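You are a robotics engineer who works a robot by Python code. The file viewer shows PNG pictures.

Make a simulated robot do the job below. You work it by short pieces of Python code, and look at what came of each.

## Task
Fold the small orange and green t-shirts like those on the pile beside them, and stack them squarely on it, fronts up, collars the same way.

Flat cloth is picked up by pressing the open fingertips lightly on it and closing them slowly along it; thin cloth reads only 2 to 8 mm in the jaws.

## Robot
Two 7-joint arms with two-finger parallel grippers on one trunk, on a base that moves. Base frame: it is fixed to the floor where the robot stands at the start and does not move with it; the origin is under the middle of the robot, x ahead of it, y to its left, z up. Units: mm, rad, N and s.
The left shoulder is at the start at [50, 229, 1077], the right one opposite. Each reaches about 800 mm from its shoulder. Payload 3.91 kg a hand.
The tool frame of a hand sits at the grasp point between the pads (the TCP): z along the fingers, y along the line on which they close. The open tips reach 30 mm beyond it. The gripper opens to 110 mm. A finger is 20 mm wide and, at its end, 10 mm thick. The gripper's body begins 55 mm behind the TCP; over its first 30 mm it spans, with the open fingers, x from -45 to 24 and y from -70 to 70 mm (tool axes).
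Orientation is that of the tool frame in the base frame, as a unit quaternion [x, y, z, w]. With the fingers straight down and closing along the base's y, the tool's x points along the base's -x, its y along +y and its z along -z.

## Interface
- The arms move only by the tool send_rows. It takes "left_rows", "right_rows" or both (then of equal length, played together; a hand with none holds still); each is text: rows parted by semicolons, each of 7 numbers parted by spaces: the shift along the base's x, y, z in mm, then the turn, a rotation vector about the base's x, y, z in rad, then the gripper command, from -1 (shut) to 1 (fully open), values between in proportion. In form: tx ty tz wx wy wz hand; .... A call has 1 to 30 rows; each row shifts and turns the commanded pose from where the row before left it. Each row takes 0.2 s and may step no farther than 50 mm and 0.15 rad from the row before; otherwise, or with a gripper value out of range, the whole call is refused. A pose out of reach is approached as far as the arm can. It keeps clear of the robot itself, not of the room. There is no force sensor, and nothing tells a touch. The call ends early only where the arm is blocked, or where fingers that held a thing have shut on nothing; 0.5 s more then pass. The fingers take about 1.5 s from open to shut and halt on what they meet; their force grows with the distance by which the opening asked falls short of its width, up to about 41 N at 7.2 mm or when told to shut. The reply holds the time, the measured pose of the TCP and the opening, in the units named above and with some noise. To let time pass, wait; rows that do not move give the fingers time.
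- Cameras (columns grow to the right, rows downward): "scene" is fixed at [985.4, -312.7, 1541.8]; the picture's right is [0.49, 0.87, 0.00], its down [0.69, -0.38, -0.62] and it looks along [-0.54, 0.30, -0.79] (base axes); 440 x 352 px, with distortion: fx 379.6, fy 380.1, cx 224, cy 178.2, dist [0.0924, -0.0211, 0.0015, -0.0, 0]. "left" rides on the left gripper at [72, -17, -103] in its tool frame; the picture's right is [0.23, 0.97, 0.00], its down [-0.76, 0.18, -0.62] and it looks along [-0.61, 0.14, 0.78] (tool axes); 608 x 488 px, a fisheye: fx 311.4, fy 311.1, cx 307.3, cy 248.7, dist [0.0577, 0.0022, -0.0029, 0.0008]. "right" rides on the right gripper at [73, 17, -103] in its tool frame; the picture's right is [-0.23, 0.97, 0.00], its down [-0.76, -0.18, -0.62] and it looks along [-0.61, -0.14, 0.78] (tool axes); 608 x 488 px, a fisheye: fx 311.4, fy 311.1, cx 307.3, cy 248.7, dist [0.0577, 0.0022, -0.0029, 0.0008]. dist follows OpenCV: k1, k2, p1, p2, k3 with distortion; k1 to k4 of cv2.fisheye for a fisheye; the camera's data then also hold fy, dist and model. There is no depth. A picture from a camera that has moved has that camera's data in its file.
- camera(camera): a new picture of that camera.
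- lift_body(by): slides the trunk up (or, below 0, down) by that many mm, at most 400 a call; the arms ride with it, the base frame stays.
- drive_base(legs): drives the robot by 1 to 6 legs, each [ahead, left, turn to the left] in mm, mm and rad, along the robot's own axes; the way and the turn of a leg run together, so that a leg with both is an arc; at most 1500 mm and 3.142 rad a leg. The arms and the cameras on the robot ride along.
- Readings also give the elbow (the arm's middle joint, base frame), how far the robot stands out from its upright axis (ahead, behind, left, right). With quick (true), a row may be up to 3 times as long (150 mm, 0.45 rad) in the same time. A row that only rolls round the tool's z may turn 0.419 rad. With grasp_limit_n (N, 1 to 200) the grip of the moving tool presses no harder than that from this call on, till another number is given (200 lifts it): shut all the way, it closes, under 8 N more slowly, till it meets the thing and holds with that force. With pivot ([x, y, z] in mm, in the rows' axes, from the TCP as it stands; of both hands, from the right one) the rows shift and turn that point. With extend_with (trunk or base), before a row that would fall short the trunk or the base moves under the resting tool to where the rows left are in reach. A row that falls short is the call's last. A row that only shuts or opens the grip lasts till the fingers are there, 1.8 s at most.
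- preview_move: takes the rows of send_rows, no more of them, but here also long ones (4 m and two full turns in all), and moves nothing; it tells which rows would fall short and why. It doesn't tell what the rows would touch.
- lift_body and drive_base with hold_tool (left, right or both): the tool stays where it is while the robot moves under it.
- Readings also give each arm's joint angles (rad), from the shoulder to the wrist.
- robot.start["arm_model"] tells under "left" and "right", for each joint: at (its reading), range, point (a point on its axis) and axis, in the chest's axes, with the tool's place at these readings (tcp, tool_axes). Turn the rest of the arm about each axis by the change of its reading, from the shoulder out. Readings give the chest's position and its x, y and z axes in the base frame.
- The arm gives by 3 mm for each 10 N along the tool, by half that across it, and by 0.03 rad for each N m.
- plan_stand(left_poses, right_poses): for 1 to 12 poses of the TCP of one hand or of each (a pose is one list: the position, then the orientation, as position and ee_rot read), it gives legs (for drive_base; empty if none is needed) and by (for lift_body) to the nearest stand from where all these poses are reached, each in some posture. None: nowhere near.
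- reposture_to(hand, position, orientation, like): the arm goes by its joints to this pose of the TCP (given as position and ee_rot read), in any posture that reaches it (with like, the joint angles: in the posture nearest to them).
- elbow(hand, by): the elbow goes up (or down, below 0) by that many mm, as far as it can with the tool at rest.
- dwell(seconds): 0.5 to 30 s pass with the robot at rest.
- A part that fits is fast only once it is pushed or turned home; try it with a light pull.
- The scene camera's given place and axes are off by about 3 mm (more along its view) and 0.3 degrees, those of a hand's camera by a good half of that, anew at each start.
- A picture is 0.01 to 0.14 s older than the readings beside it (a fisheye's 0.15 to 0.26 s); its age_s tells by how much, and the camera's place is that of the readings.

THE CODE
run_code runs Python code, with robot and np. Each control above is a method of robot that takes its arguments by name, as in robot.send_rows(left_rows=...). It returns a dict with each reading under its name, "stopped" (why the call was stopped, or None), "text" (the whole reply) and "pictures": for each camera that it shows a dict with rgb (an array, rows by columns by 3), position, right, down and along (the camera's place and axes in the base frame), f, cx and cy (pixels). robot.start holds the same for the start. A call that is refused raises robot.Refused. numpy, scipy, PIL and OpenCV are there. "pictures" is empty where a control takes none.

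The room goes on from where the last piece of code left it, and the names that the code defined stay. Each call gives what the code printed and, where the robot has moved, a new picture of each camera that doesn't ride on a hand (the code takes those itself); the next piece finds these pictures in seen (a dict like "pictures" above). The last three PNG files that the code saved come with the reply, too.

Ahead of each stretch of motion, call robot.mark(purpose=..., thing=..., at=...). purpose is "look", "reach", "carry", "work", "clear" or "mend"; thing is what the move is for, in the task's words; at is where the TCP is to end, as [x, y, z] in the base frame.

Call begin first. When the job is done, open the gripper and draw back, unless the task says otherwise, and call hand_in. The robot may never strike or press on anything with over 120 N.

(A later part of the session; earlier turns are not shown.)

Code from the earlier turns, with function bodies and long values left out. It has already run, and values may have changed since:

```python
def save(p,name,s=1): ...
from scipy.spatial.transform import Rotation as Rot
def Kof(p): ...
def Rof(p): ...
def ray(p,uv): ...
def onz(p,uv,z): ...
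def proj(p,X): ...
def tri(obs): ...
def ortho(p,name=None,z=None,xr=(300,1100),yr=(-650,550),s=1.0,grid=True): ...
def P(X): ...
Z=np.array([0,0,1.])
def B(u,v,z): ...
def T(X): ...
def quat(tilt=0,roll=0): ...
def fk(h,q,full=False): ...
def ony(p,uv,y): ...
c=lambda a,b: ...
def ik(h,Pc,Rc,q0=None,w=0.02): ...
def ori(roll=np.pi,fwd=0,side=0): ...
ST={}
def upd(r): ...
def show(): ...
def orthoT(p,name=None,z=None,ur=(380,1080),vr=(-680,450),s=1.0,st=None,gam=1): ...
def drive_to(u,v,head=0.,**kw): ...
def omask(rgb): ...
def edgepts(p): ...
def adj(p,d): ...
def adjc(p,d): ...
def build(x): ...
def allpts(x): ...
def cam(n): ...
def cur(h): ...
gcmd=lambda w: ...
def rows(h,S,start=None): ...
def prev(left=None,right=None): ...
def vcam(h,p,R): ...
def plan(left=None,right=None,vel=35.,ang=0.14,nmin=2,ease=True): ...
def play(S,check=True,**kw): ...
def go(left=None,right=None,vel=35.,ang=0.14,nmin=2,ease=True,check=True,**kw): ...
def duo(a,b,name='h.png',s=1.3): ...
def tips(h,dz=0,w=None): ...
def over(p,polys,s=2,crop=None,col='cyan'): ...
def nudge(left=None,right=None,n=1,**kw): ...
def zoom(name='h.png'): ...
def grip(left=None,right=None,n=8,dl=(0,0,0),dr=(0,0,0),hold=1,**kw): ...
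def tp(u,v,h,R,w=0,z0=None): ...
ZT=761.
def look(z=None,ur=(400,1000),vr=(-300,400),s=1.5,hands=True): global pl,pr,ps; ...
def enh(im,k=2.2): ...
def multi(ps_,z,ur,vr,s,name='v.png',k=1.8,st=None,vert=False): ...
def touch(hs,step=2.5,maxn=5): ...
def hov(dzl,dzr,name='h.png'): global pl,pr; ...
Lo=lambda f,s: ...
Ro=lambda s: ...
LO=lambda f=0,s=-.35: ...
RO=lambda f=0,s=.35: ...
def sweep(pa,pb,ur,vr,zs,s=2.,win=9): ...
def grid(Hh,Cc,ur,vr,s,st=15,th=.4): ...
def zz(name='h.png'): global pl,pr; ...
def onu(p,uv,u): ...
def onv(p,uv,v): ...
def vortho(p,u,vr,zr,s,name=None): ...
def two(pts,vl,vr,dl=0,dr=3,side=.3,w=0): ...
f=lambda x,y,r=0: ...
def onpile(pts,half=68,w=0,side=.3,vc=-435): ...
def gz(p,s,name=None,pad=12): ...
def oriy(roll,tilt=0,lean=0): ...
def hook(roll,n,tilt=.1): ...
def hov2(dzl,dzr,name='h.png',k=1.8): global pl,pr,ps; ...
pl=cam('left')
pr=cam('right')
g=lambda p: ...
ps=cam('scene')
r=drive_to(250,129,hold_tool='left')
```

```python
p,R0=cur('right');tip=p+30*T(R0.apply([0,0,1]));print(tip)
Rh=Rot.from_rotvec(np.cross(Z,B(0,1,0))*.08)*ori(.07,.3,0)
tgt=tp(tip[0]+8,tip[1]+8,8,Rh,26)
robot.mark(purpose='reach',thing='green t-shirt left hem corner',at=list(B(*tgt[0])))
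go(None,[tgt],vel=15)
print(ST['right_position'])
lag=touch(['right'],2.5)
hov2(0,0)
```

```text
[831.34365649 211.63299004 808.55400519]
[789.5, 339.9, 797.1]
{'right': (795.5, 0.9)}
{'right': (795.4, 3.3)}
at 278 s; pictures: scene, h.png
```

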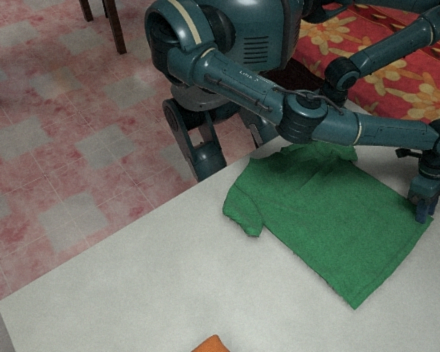

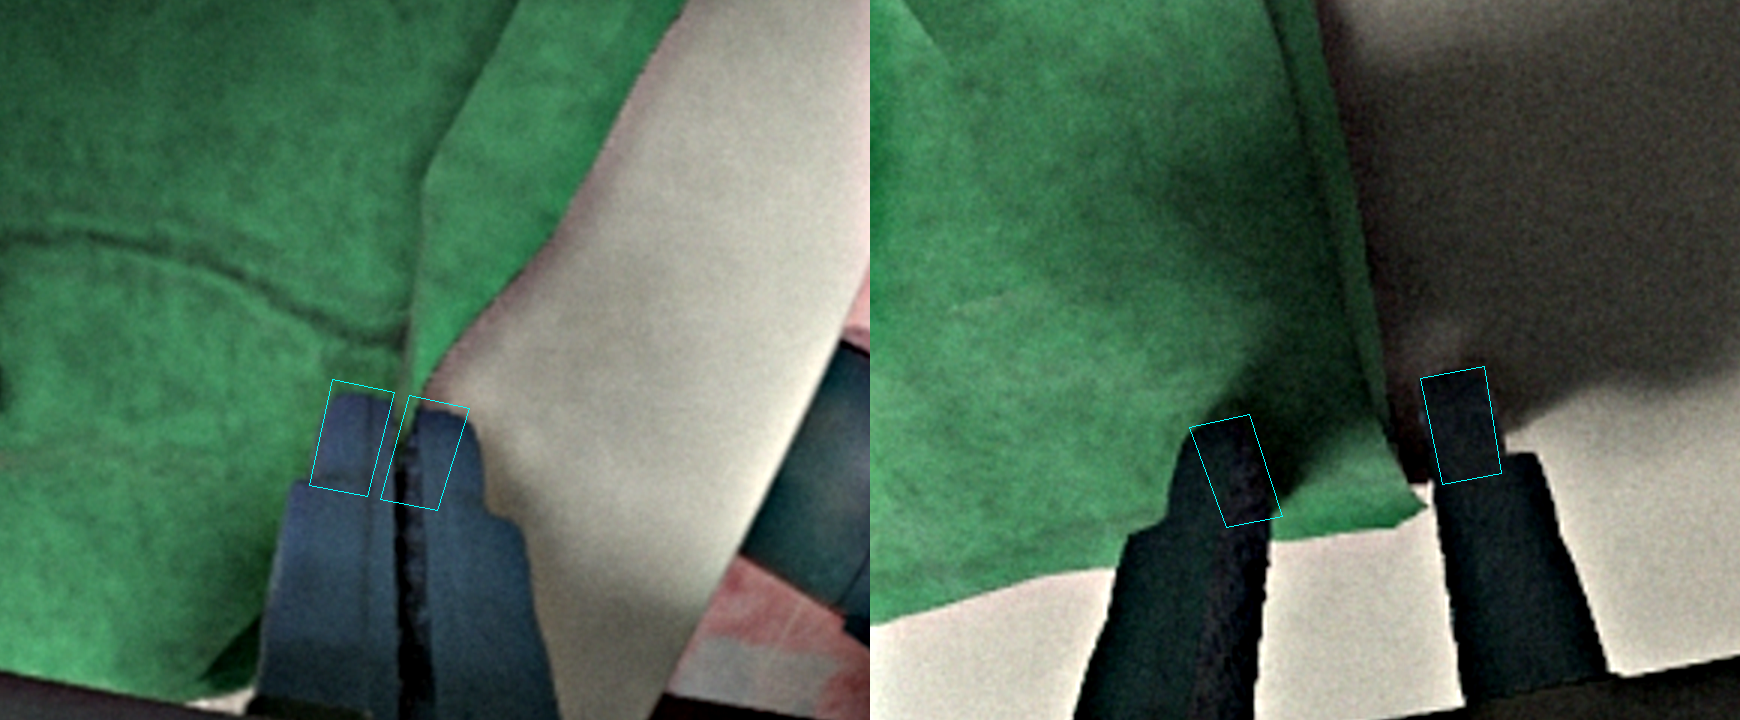

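```python
r=grip(None,0,n=8,dr=(0,-9,1.5))
print(ST['right_width'],ST['right_position'])
hov2(0,0)
```

```text
2.4 [790.4, 332.3, 795.5]
at 280 s; pictures: scene, h.png
```

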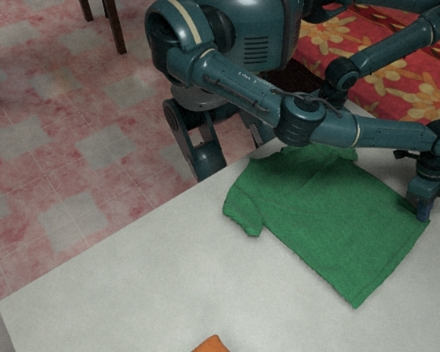

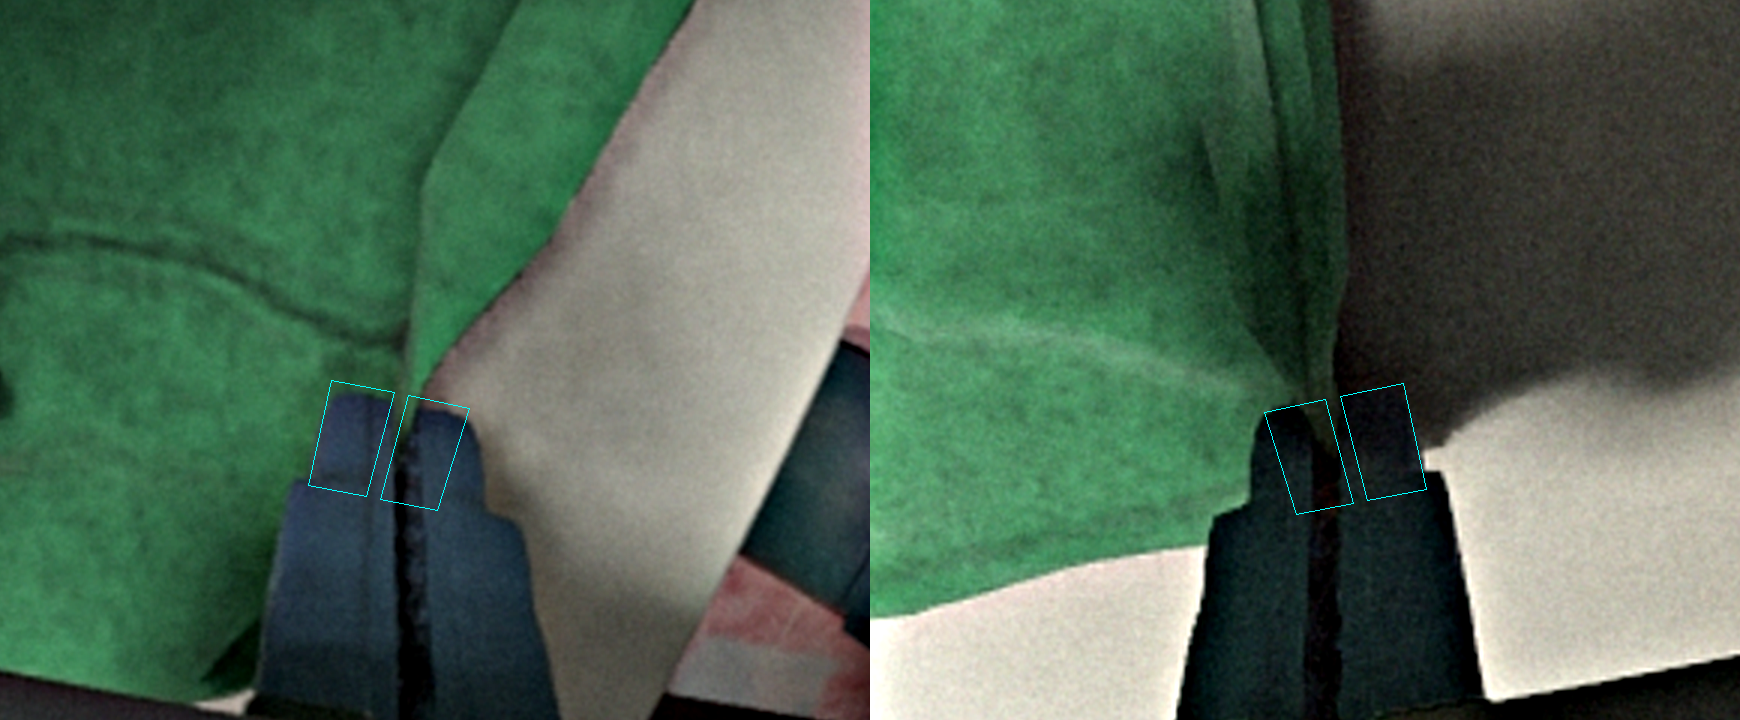

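```python
p,R0=cur('right');tip=p+30*T(R0.apply([0,0,1]));print(tip)
tgt=tp(tip[0]+31,tip[1]-10,13,ori(0,.33,0),0)
robot.mark(purpose='work',thing='green t-shirt',at=list(B(*tgt[0])))
go(None,[tp(tip[0]+4,tip[1],12,ori(.05,.3,0),0),tgt],vel=9)
print(ST['left_width'],ST['right_width'],cur('right')[0],cur('left')[0])
look(ur=(400,1060),vr=(-300,400),s=1.3)
```

```text
[839.28137032 211.71877713 766.97367747]
2.3 2.4 [860.95748071 200.59849554 801.1       ] [507.98581169 201.76933643 799.3       ]
at 281 s; pictures: scene, os.png, h.png
```

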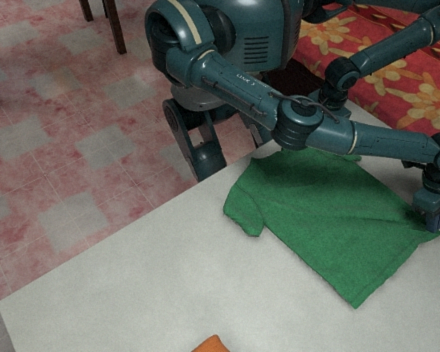

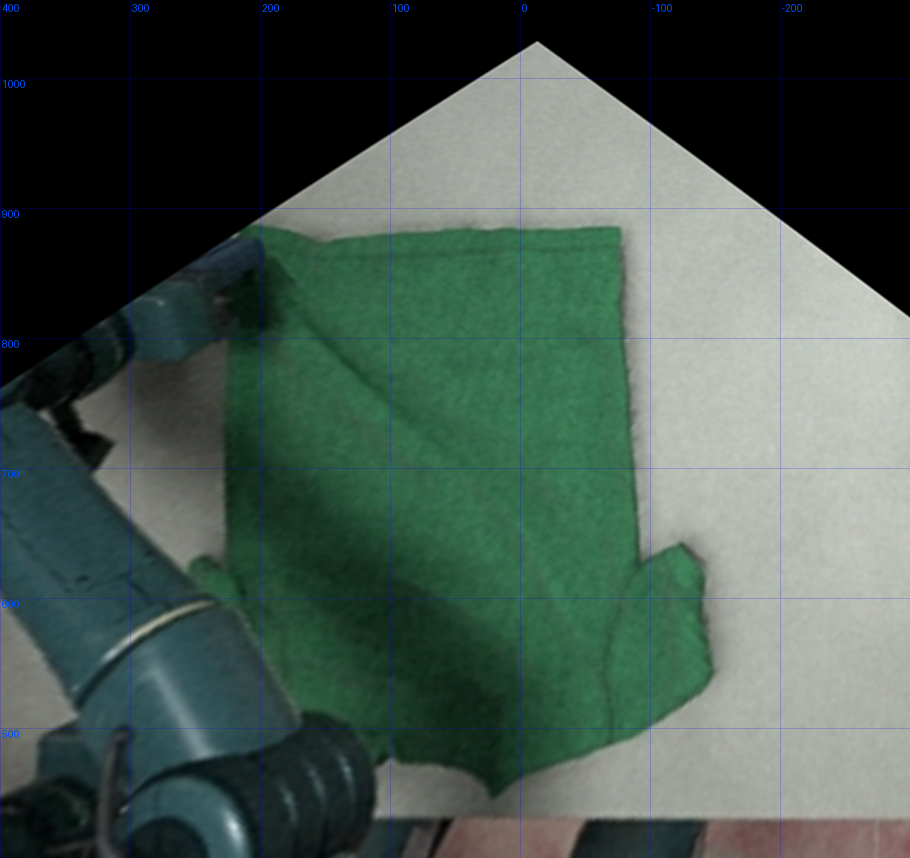

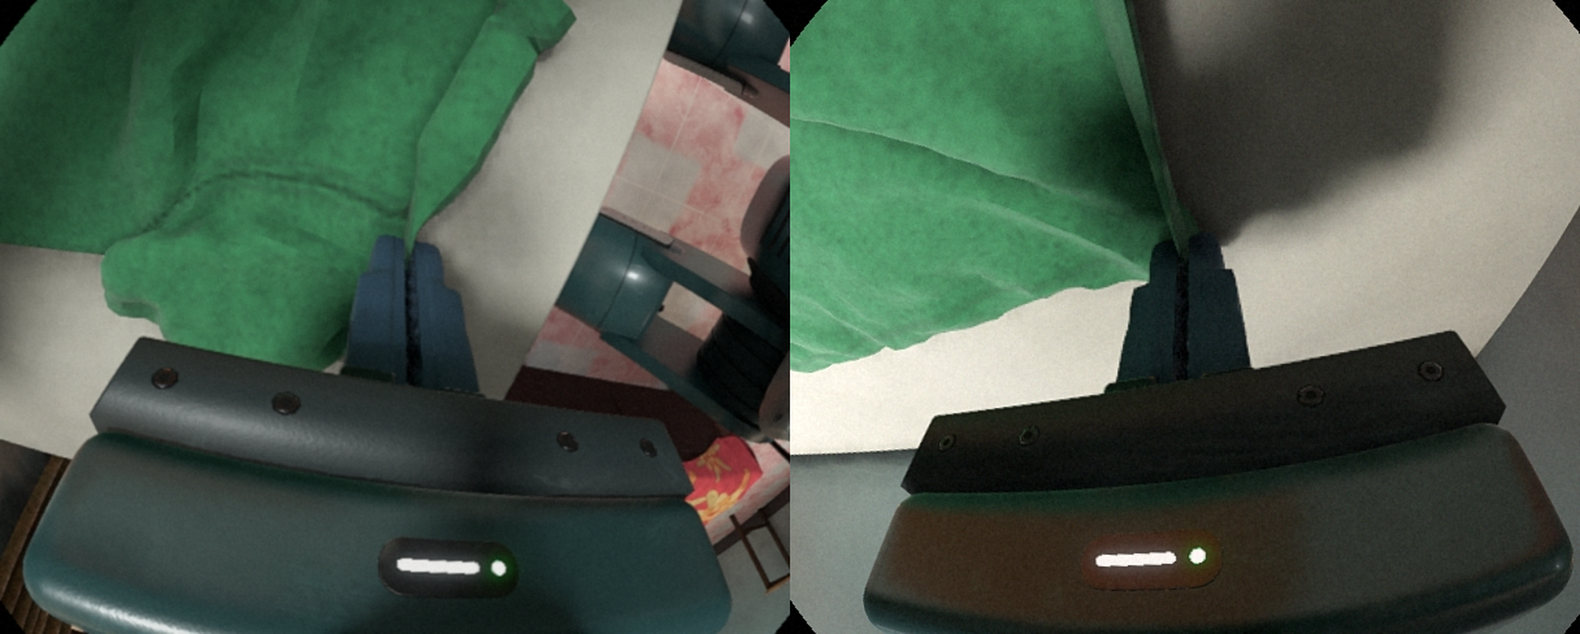

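```python
tipof=lambda h:(lambda p,R:p+30*T(R.apply([0,0,1]))-np.array([0,0,ZT]))(*cur(h))
tl,tr=tipof('left'),tipof('right');print(tl,tr)
Lw=[tp(tl[0]-3,tl[1]+24,9,LO(-.06,-.05),0)];Rw=[tp(tr[0],tr[1]+12,12,ori(0,.33,0),0)]
robot.mark(purpose='work',thing='green t-shirt',at=list(B(*Lw[0][0])))
go(Lw,Rw,vel=8)
look(ur=(400,1060),vr=(-300,400),s=1.3)
```

```text
[506.25683762 200.28380331   8.38672803] [870.52082459 200.59543698  11.66511923]
at 283 s; pictures: scene, os.png, h.png
```

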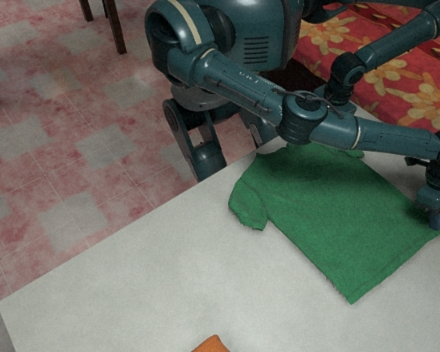

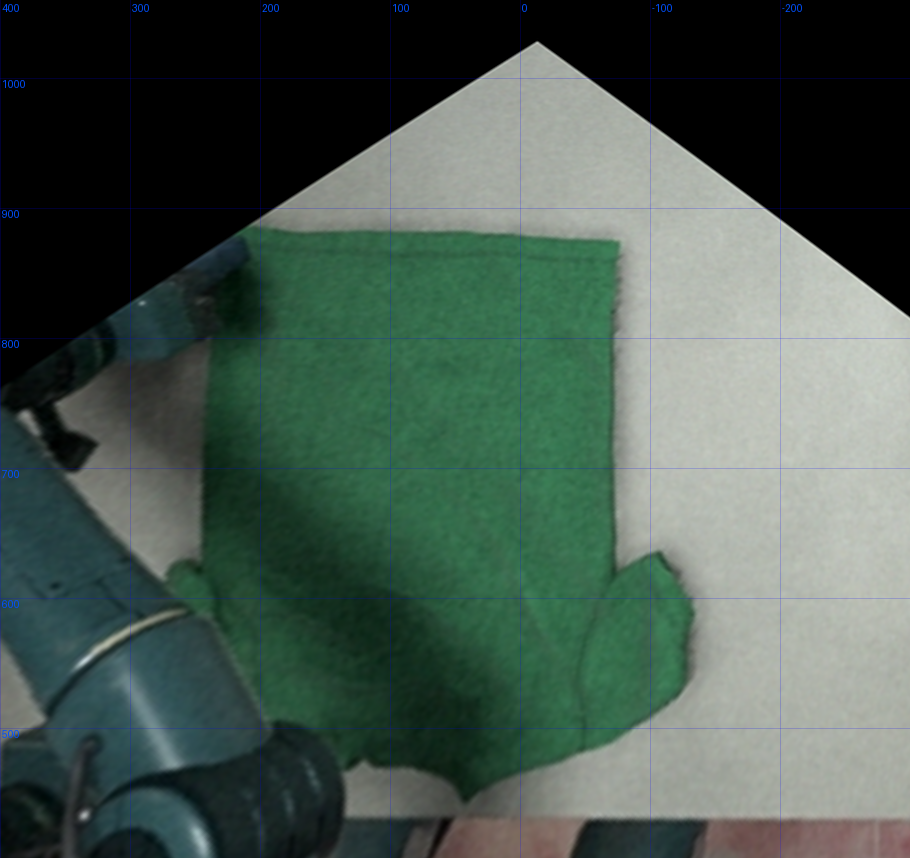

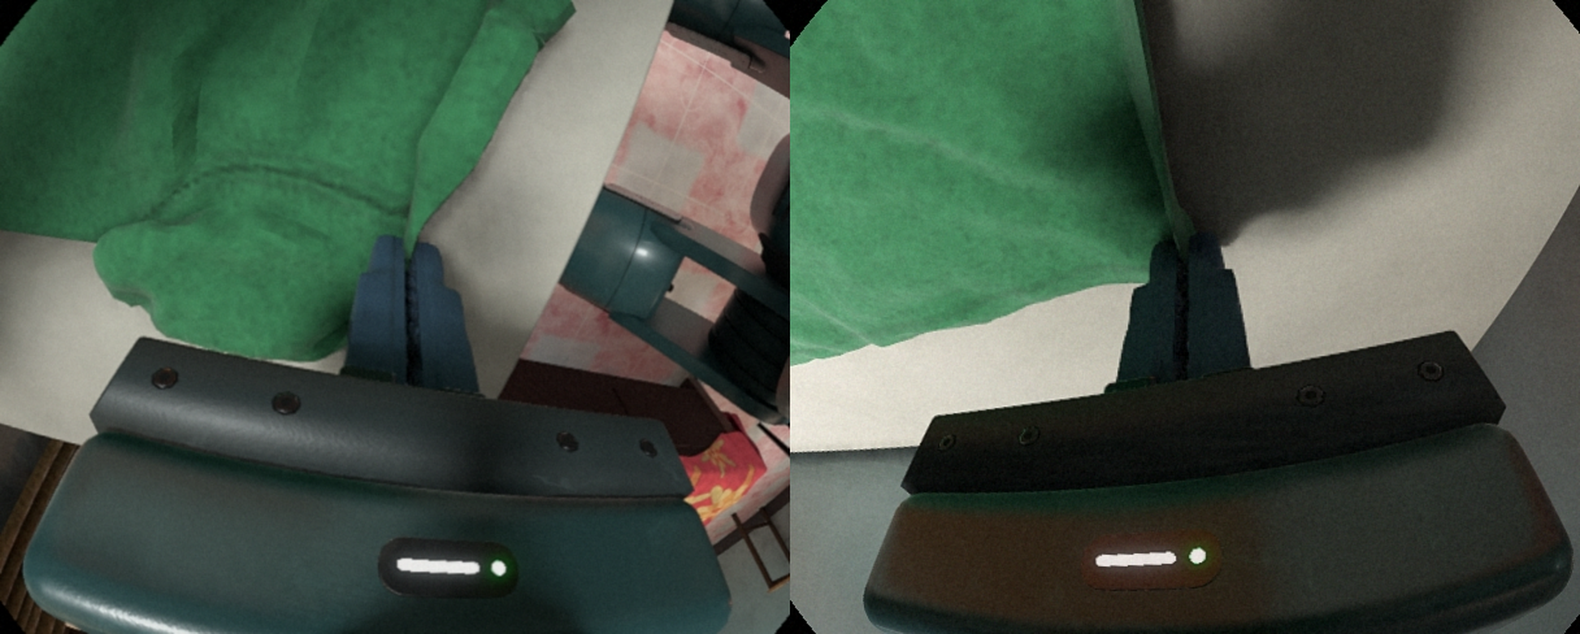

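```python
tl=tipof('left');u0,v0=tl[:2]
robot.mark(purpose='clear',thing='green t-shirt left shoulder',at=list(B(u0-15,v0,835)))
go([tp(u0-3,v0,7,LO(-.08,-.05),16),tp(u0-6,v0-1,7,LO(-.1,-.05),22),tp(u0-26,v0-3,7,LO(-.16,-.05),22),tp(u0-22,v0,45,LO(-.2,-.05),26),tp(u0+5,v0+25,85,LO(-.15,0),26)],None,vel=[2,2,9,22,25])
look(ur=(400,1060),vr=(-300,400),s=1.3)
multi([pl],ZT+5,(430,700),(20,340),3.0,'v.png',1.8)
```

```text
at 285 s; pictures: scene, os.png, h.png, v.png
```

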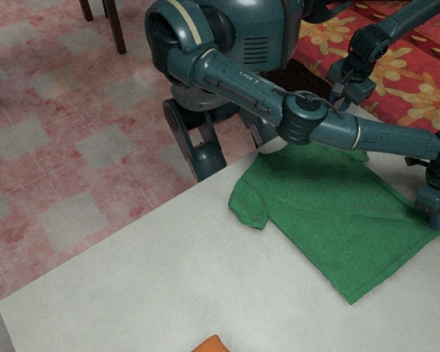

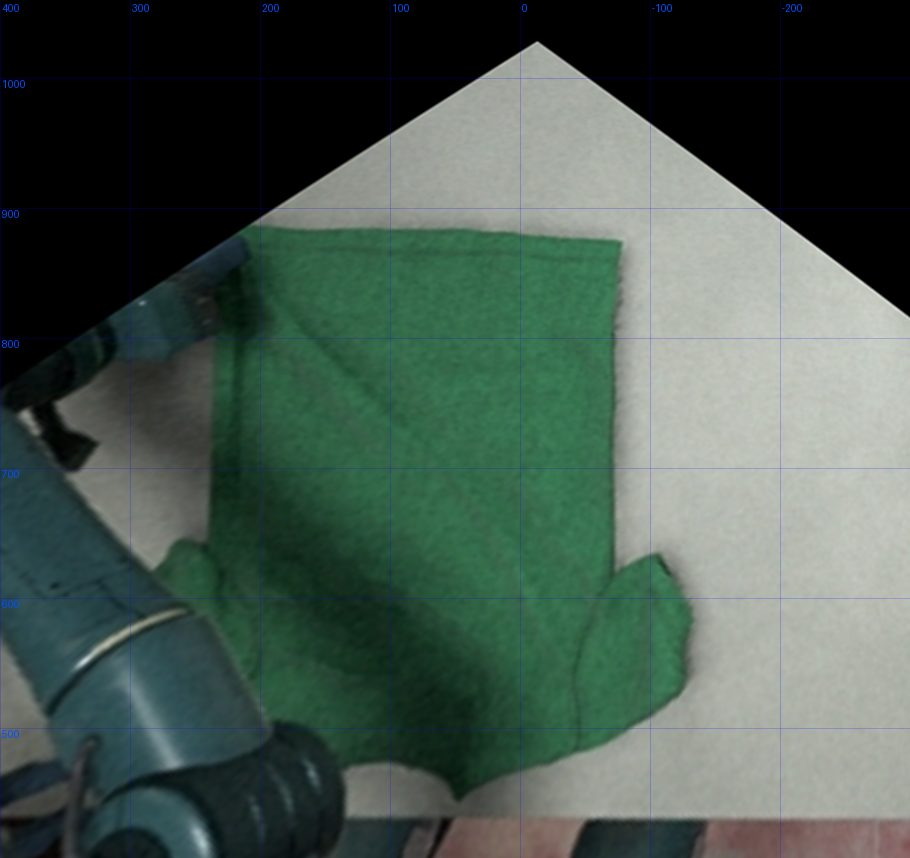

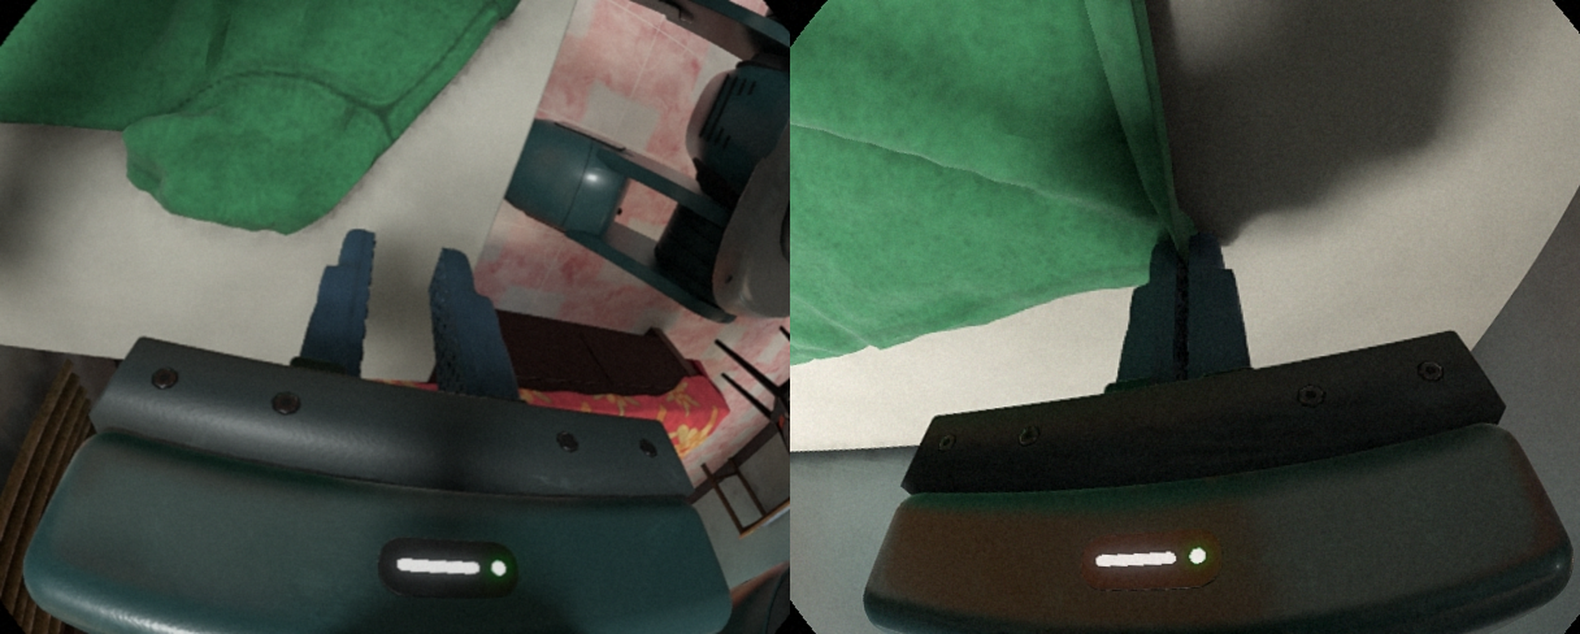

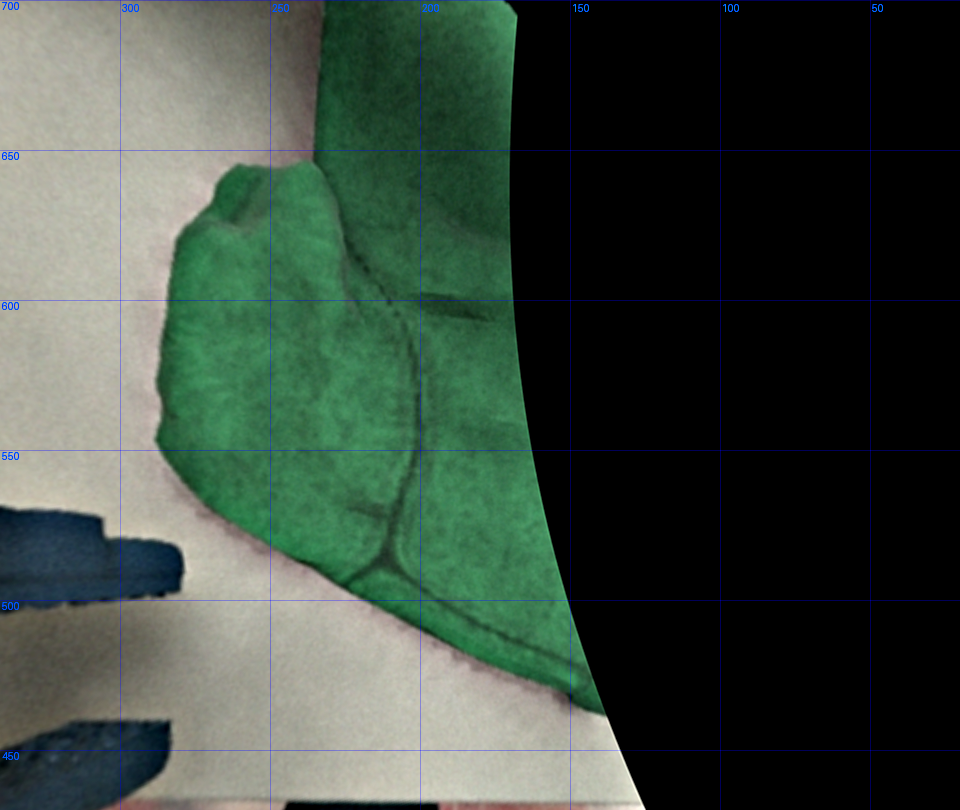

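```python
Rs=hook(0,(0,1),.1)
tgt=tp(566,281,38,Rs,28)
robot.mark(purpose='reach',thing='green t-shirt left sleeve',at=list(B(566,281,796)))
go([tp(545,270,75,ori(.7,-.08,0),28),tgt],None,vel=25)
print(cur('left')[0]);hov2(-33,0)
multi([pl],ZT+5,(430,700),(20,340),3.0,'v.png',1.8)
```

```text
[565.9597945  284.12337287 828.        ]
at 288 s; pictures: scene, h.png, v.png
```

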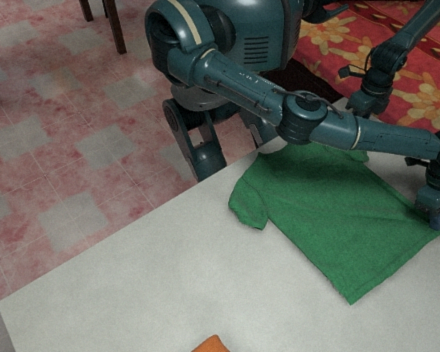

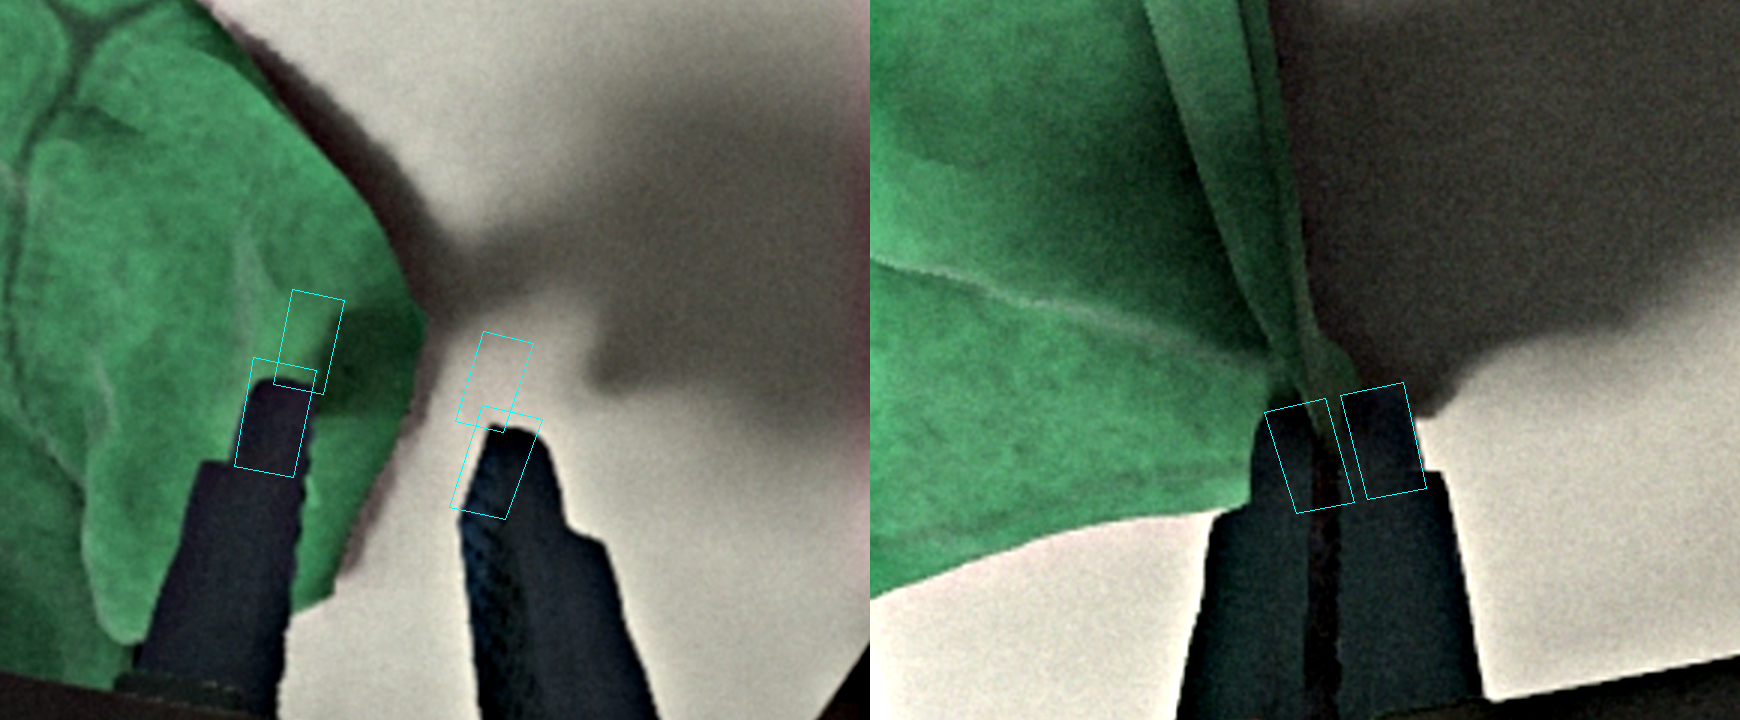

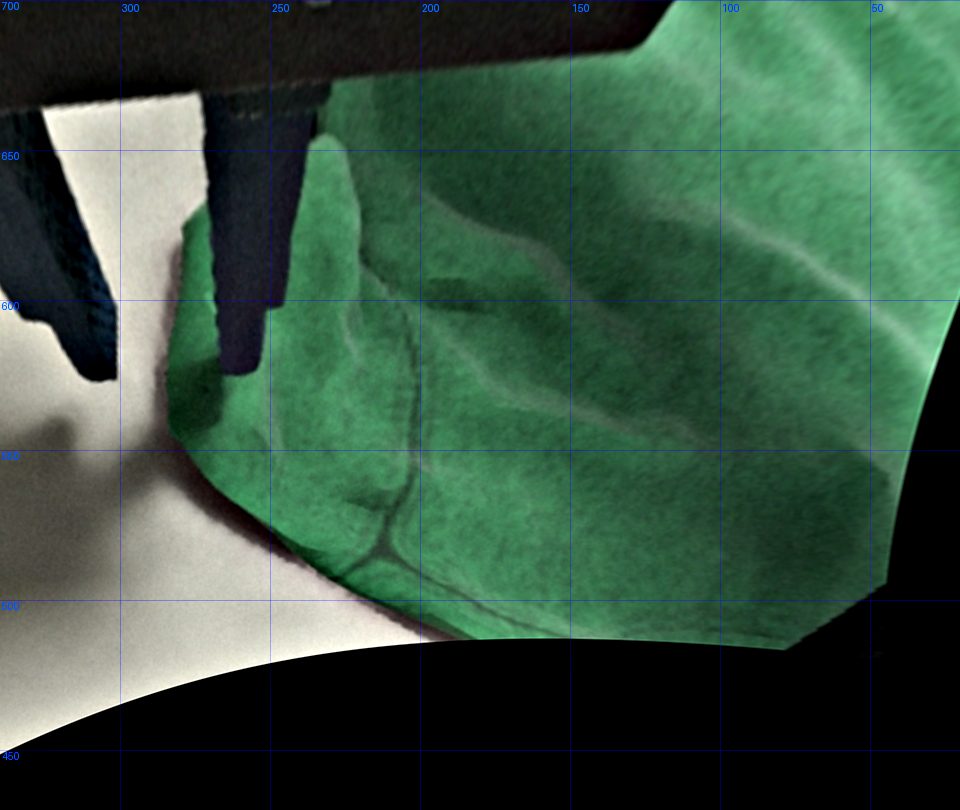

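```python
nudge(left=(1,-4,-30),n=3)
print(ST['left_position'])
lag=touch(['left'],2.5)
r=grip(0,None,n=8,dl=(0,-9,max(0,lag['left']-1)))
print(ST['left_width'],tipof('left'),tipof('right'))
hov2(0,0)
```

```text
[519.9, 359.4, 798.0]
{'left': (796.1, 0.6)}
{'left': (793.4, 0.4)}
{'left': (791.5, 1.0)}
{'left': (790.7, 2.7)}
2.4 [567.08794954 268.5122712    0.86440986] [870.86177896 212.31794556  11.83737266]
at 294 s; pictures: scene, h.png
```

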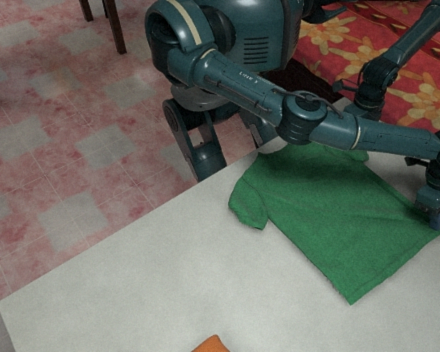

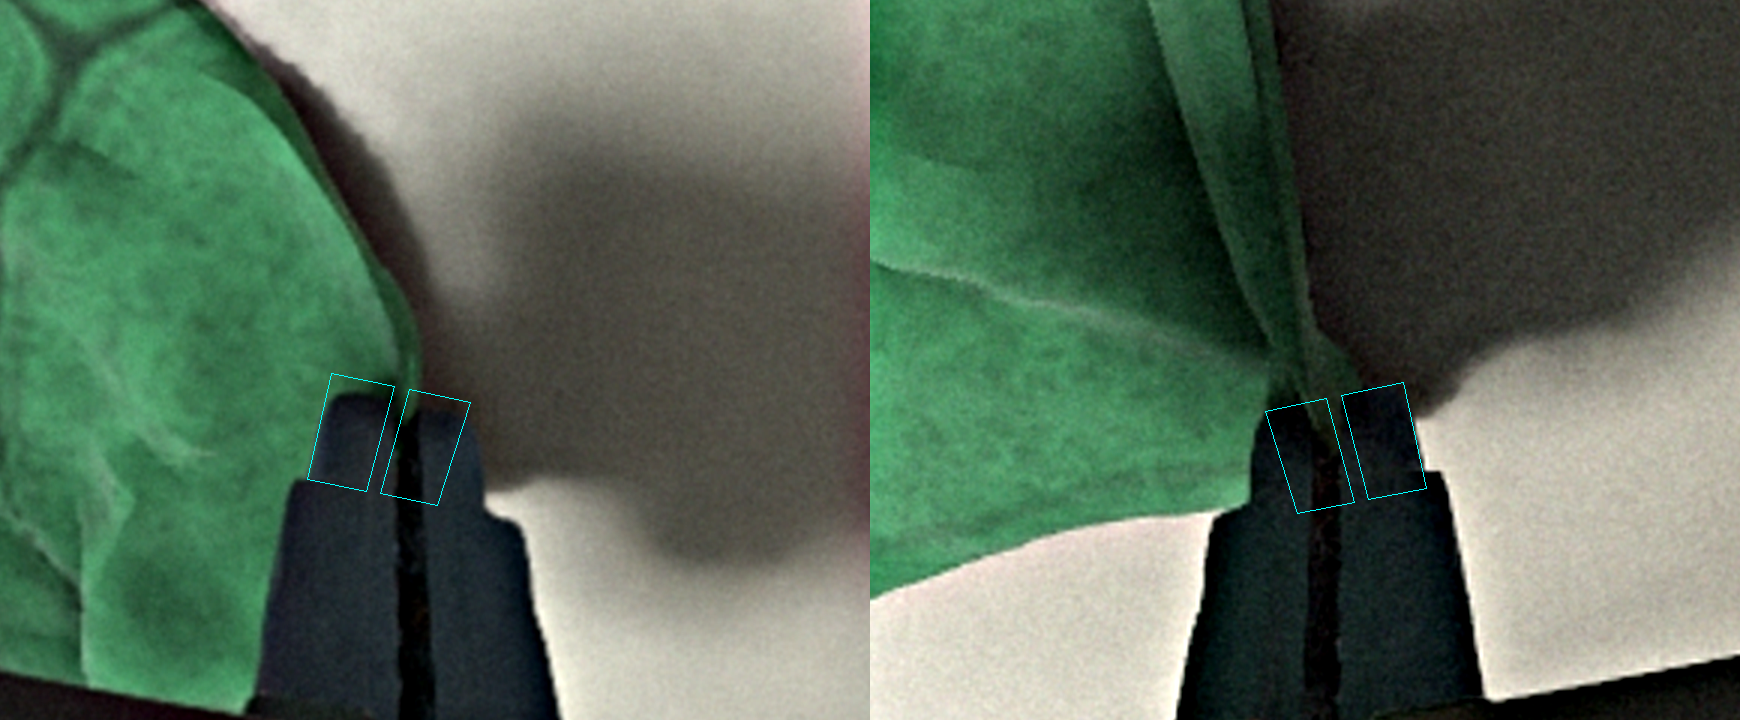

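```python
ul,ur_=567,871
def sidepath(P,ul,ur_,fl=0,fr=.33):
    return [tp(ul,a,b,ori(0,fl,s)) for a,b,c,d,s in P],[tp(ur_,c,d,ori(0,fr,s)) for a,b,c,d,s in P]
P=[(258,32,208,23,-.1),(218,72,191,35,-.05),(166,88,168,39,.05),(118,73,148,35,.18),(96,53,138,29,.25)]
L,R=sidepath(P,ul,ur_)
L2,R2=sidepath([(80,35,128,22,.3),(66,14,120,13,.35)],ul,ur_)
print(prev(L+L2,R+R2))
robot.mark(purpose='work',thing='green t-shirt left side',at=list(B(*L[-1][0])))
go(L,R,vel=20)
print(ST['left_width'],ST['right_width'],tipof('left'),tipof('right'))
look(ur=(400,1060),vr=(-300,400),s=1.3)
multi([pl,pr],ZT+5,(430,930),(-50,300),2.0,'v.png',1.8)
```

```text
every row is in reach
2.3 2.4 [567.20712067  95.38830624  51.01560265] [871.1238994  138.88615636  29.02043935]
at 297 s; pictures: scene, os.png, h.png, v.png
```

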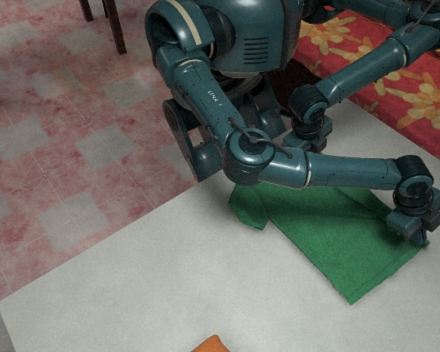

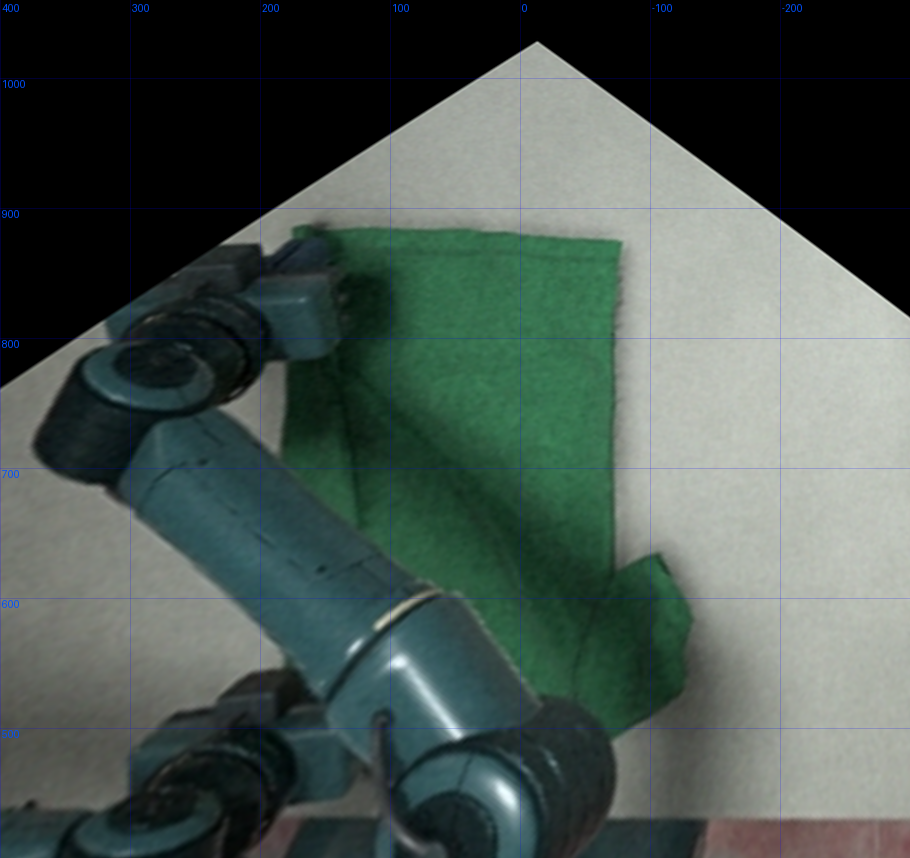

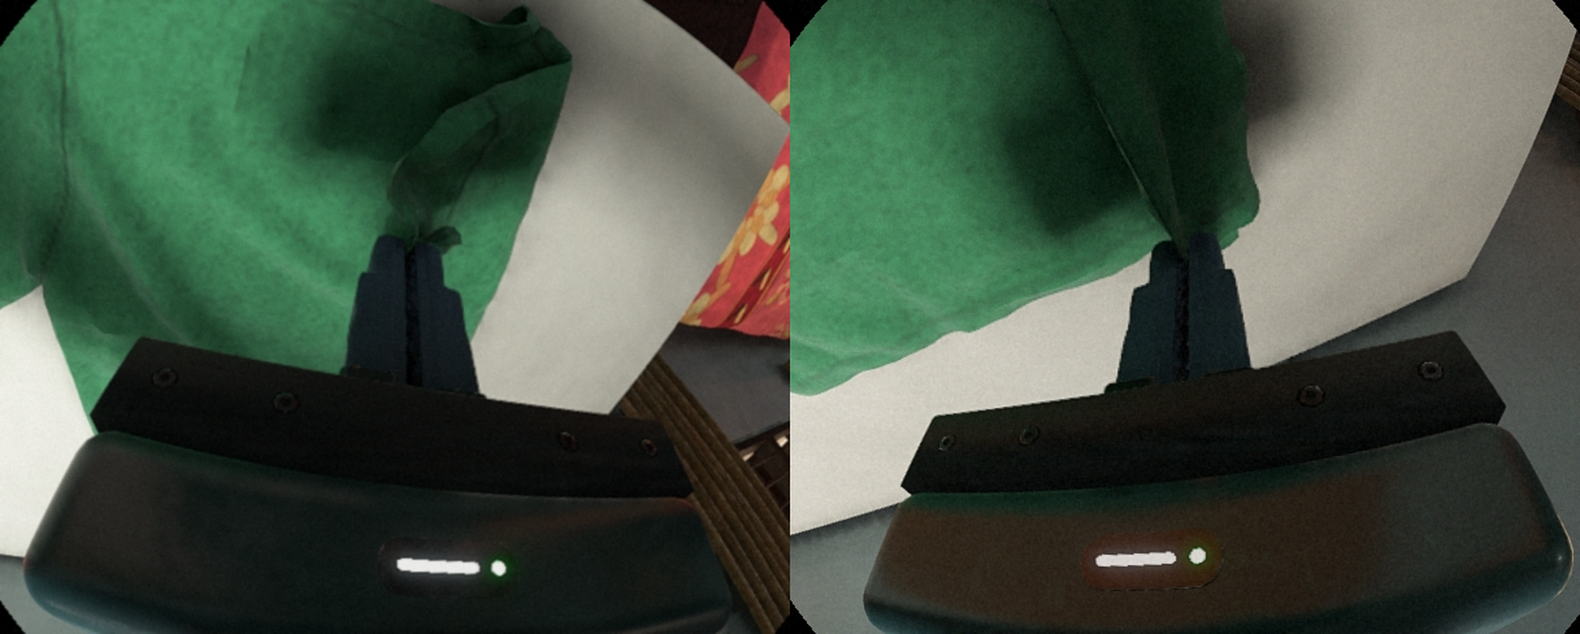

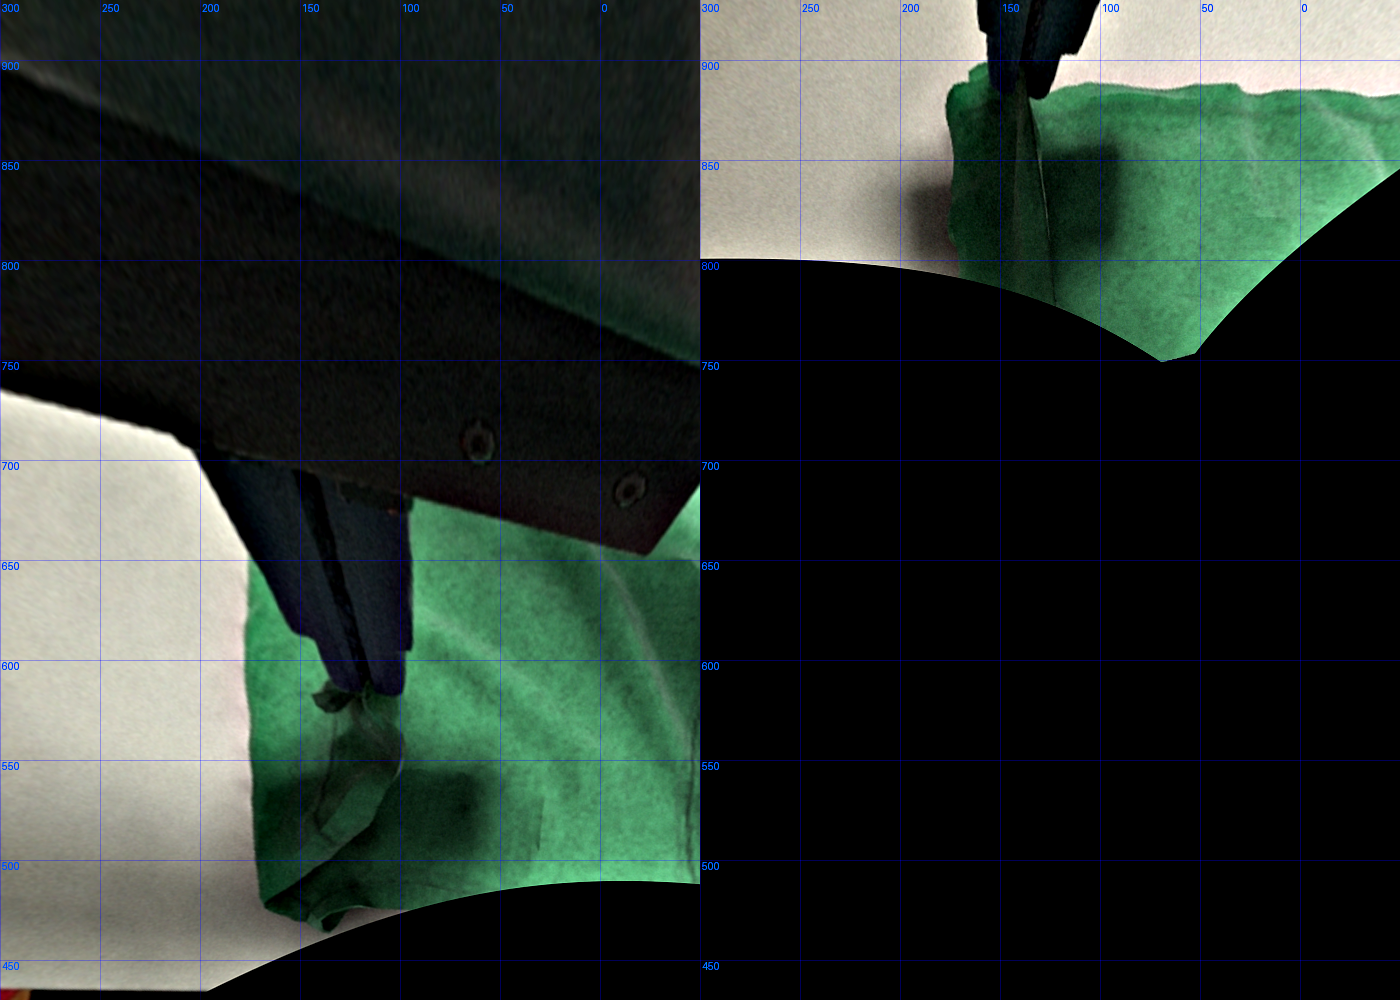

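```python
L2,R2=sidepath([(78,33,130,22,.3),(63,16,122,14,.35)],ul,ur_)
robot.mark(purpose='work',thing='green t-shirt left side',at=list(B(*L2[-1][0])))
go(L2,R2,vel=14)
print(ST['left_width'],ST['right_width'],tipof('left'),tipof('right'))
look(ur=(400,1060),vr=(-300,400),s=1.3)
multi([pl,pr],ZT+6,(430,930),(-50,300),2.0,'v.png',1.8)
```

```text
2.3 2.4 [566.83110805  63.40938772  16.30405537] [870.95404761 121.01955777  14.34733392]
at 298 s; pictures: scene, os.png, h.png, v.png
```

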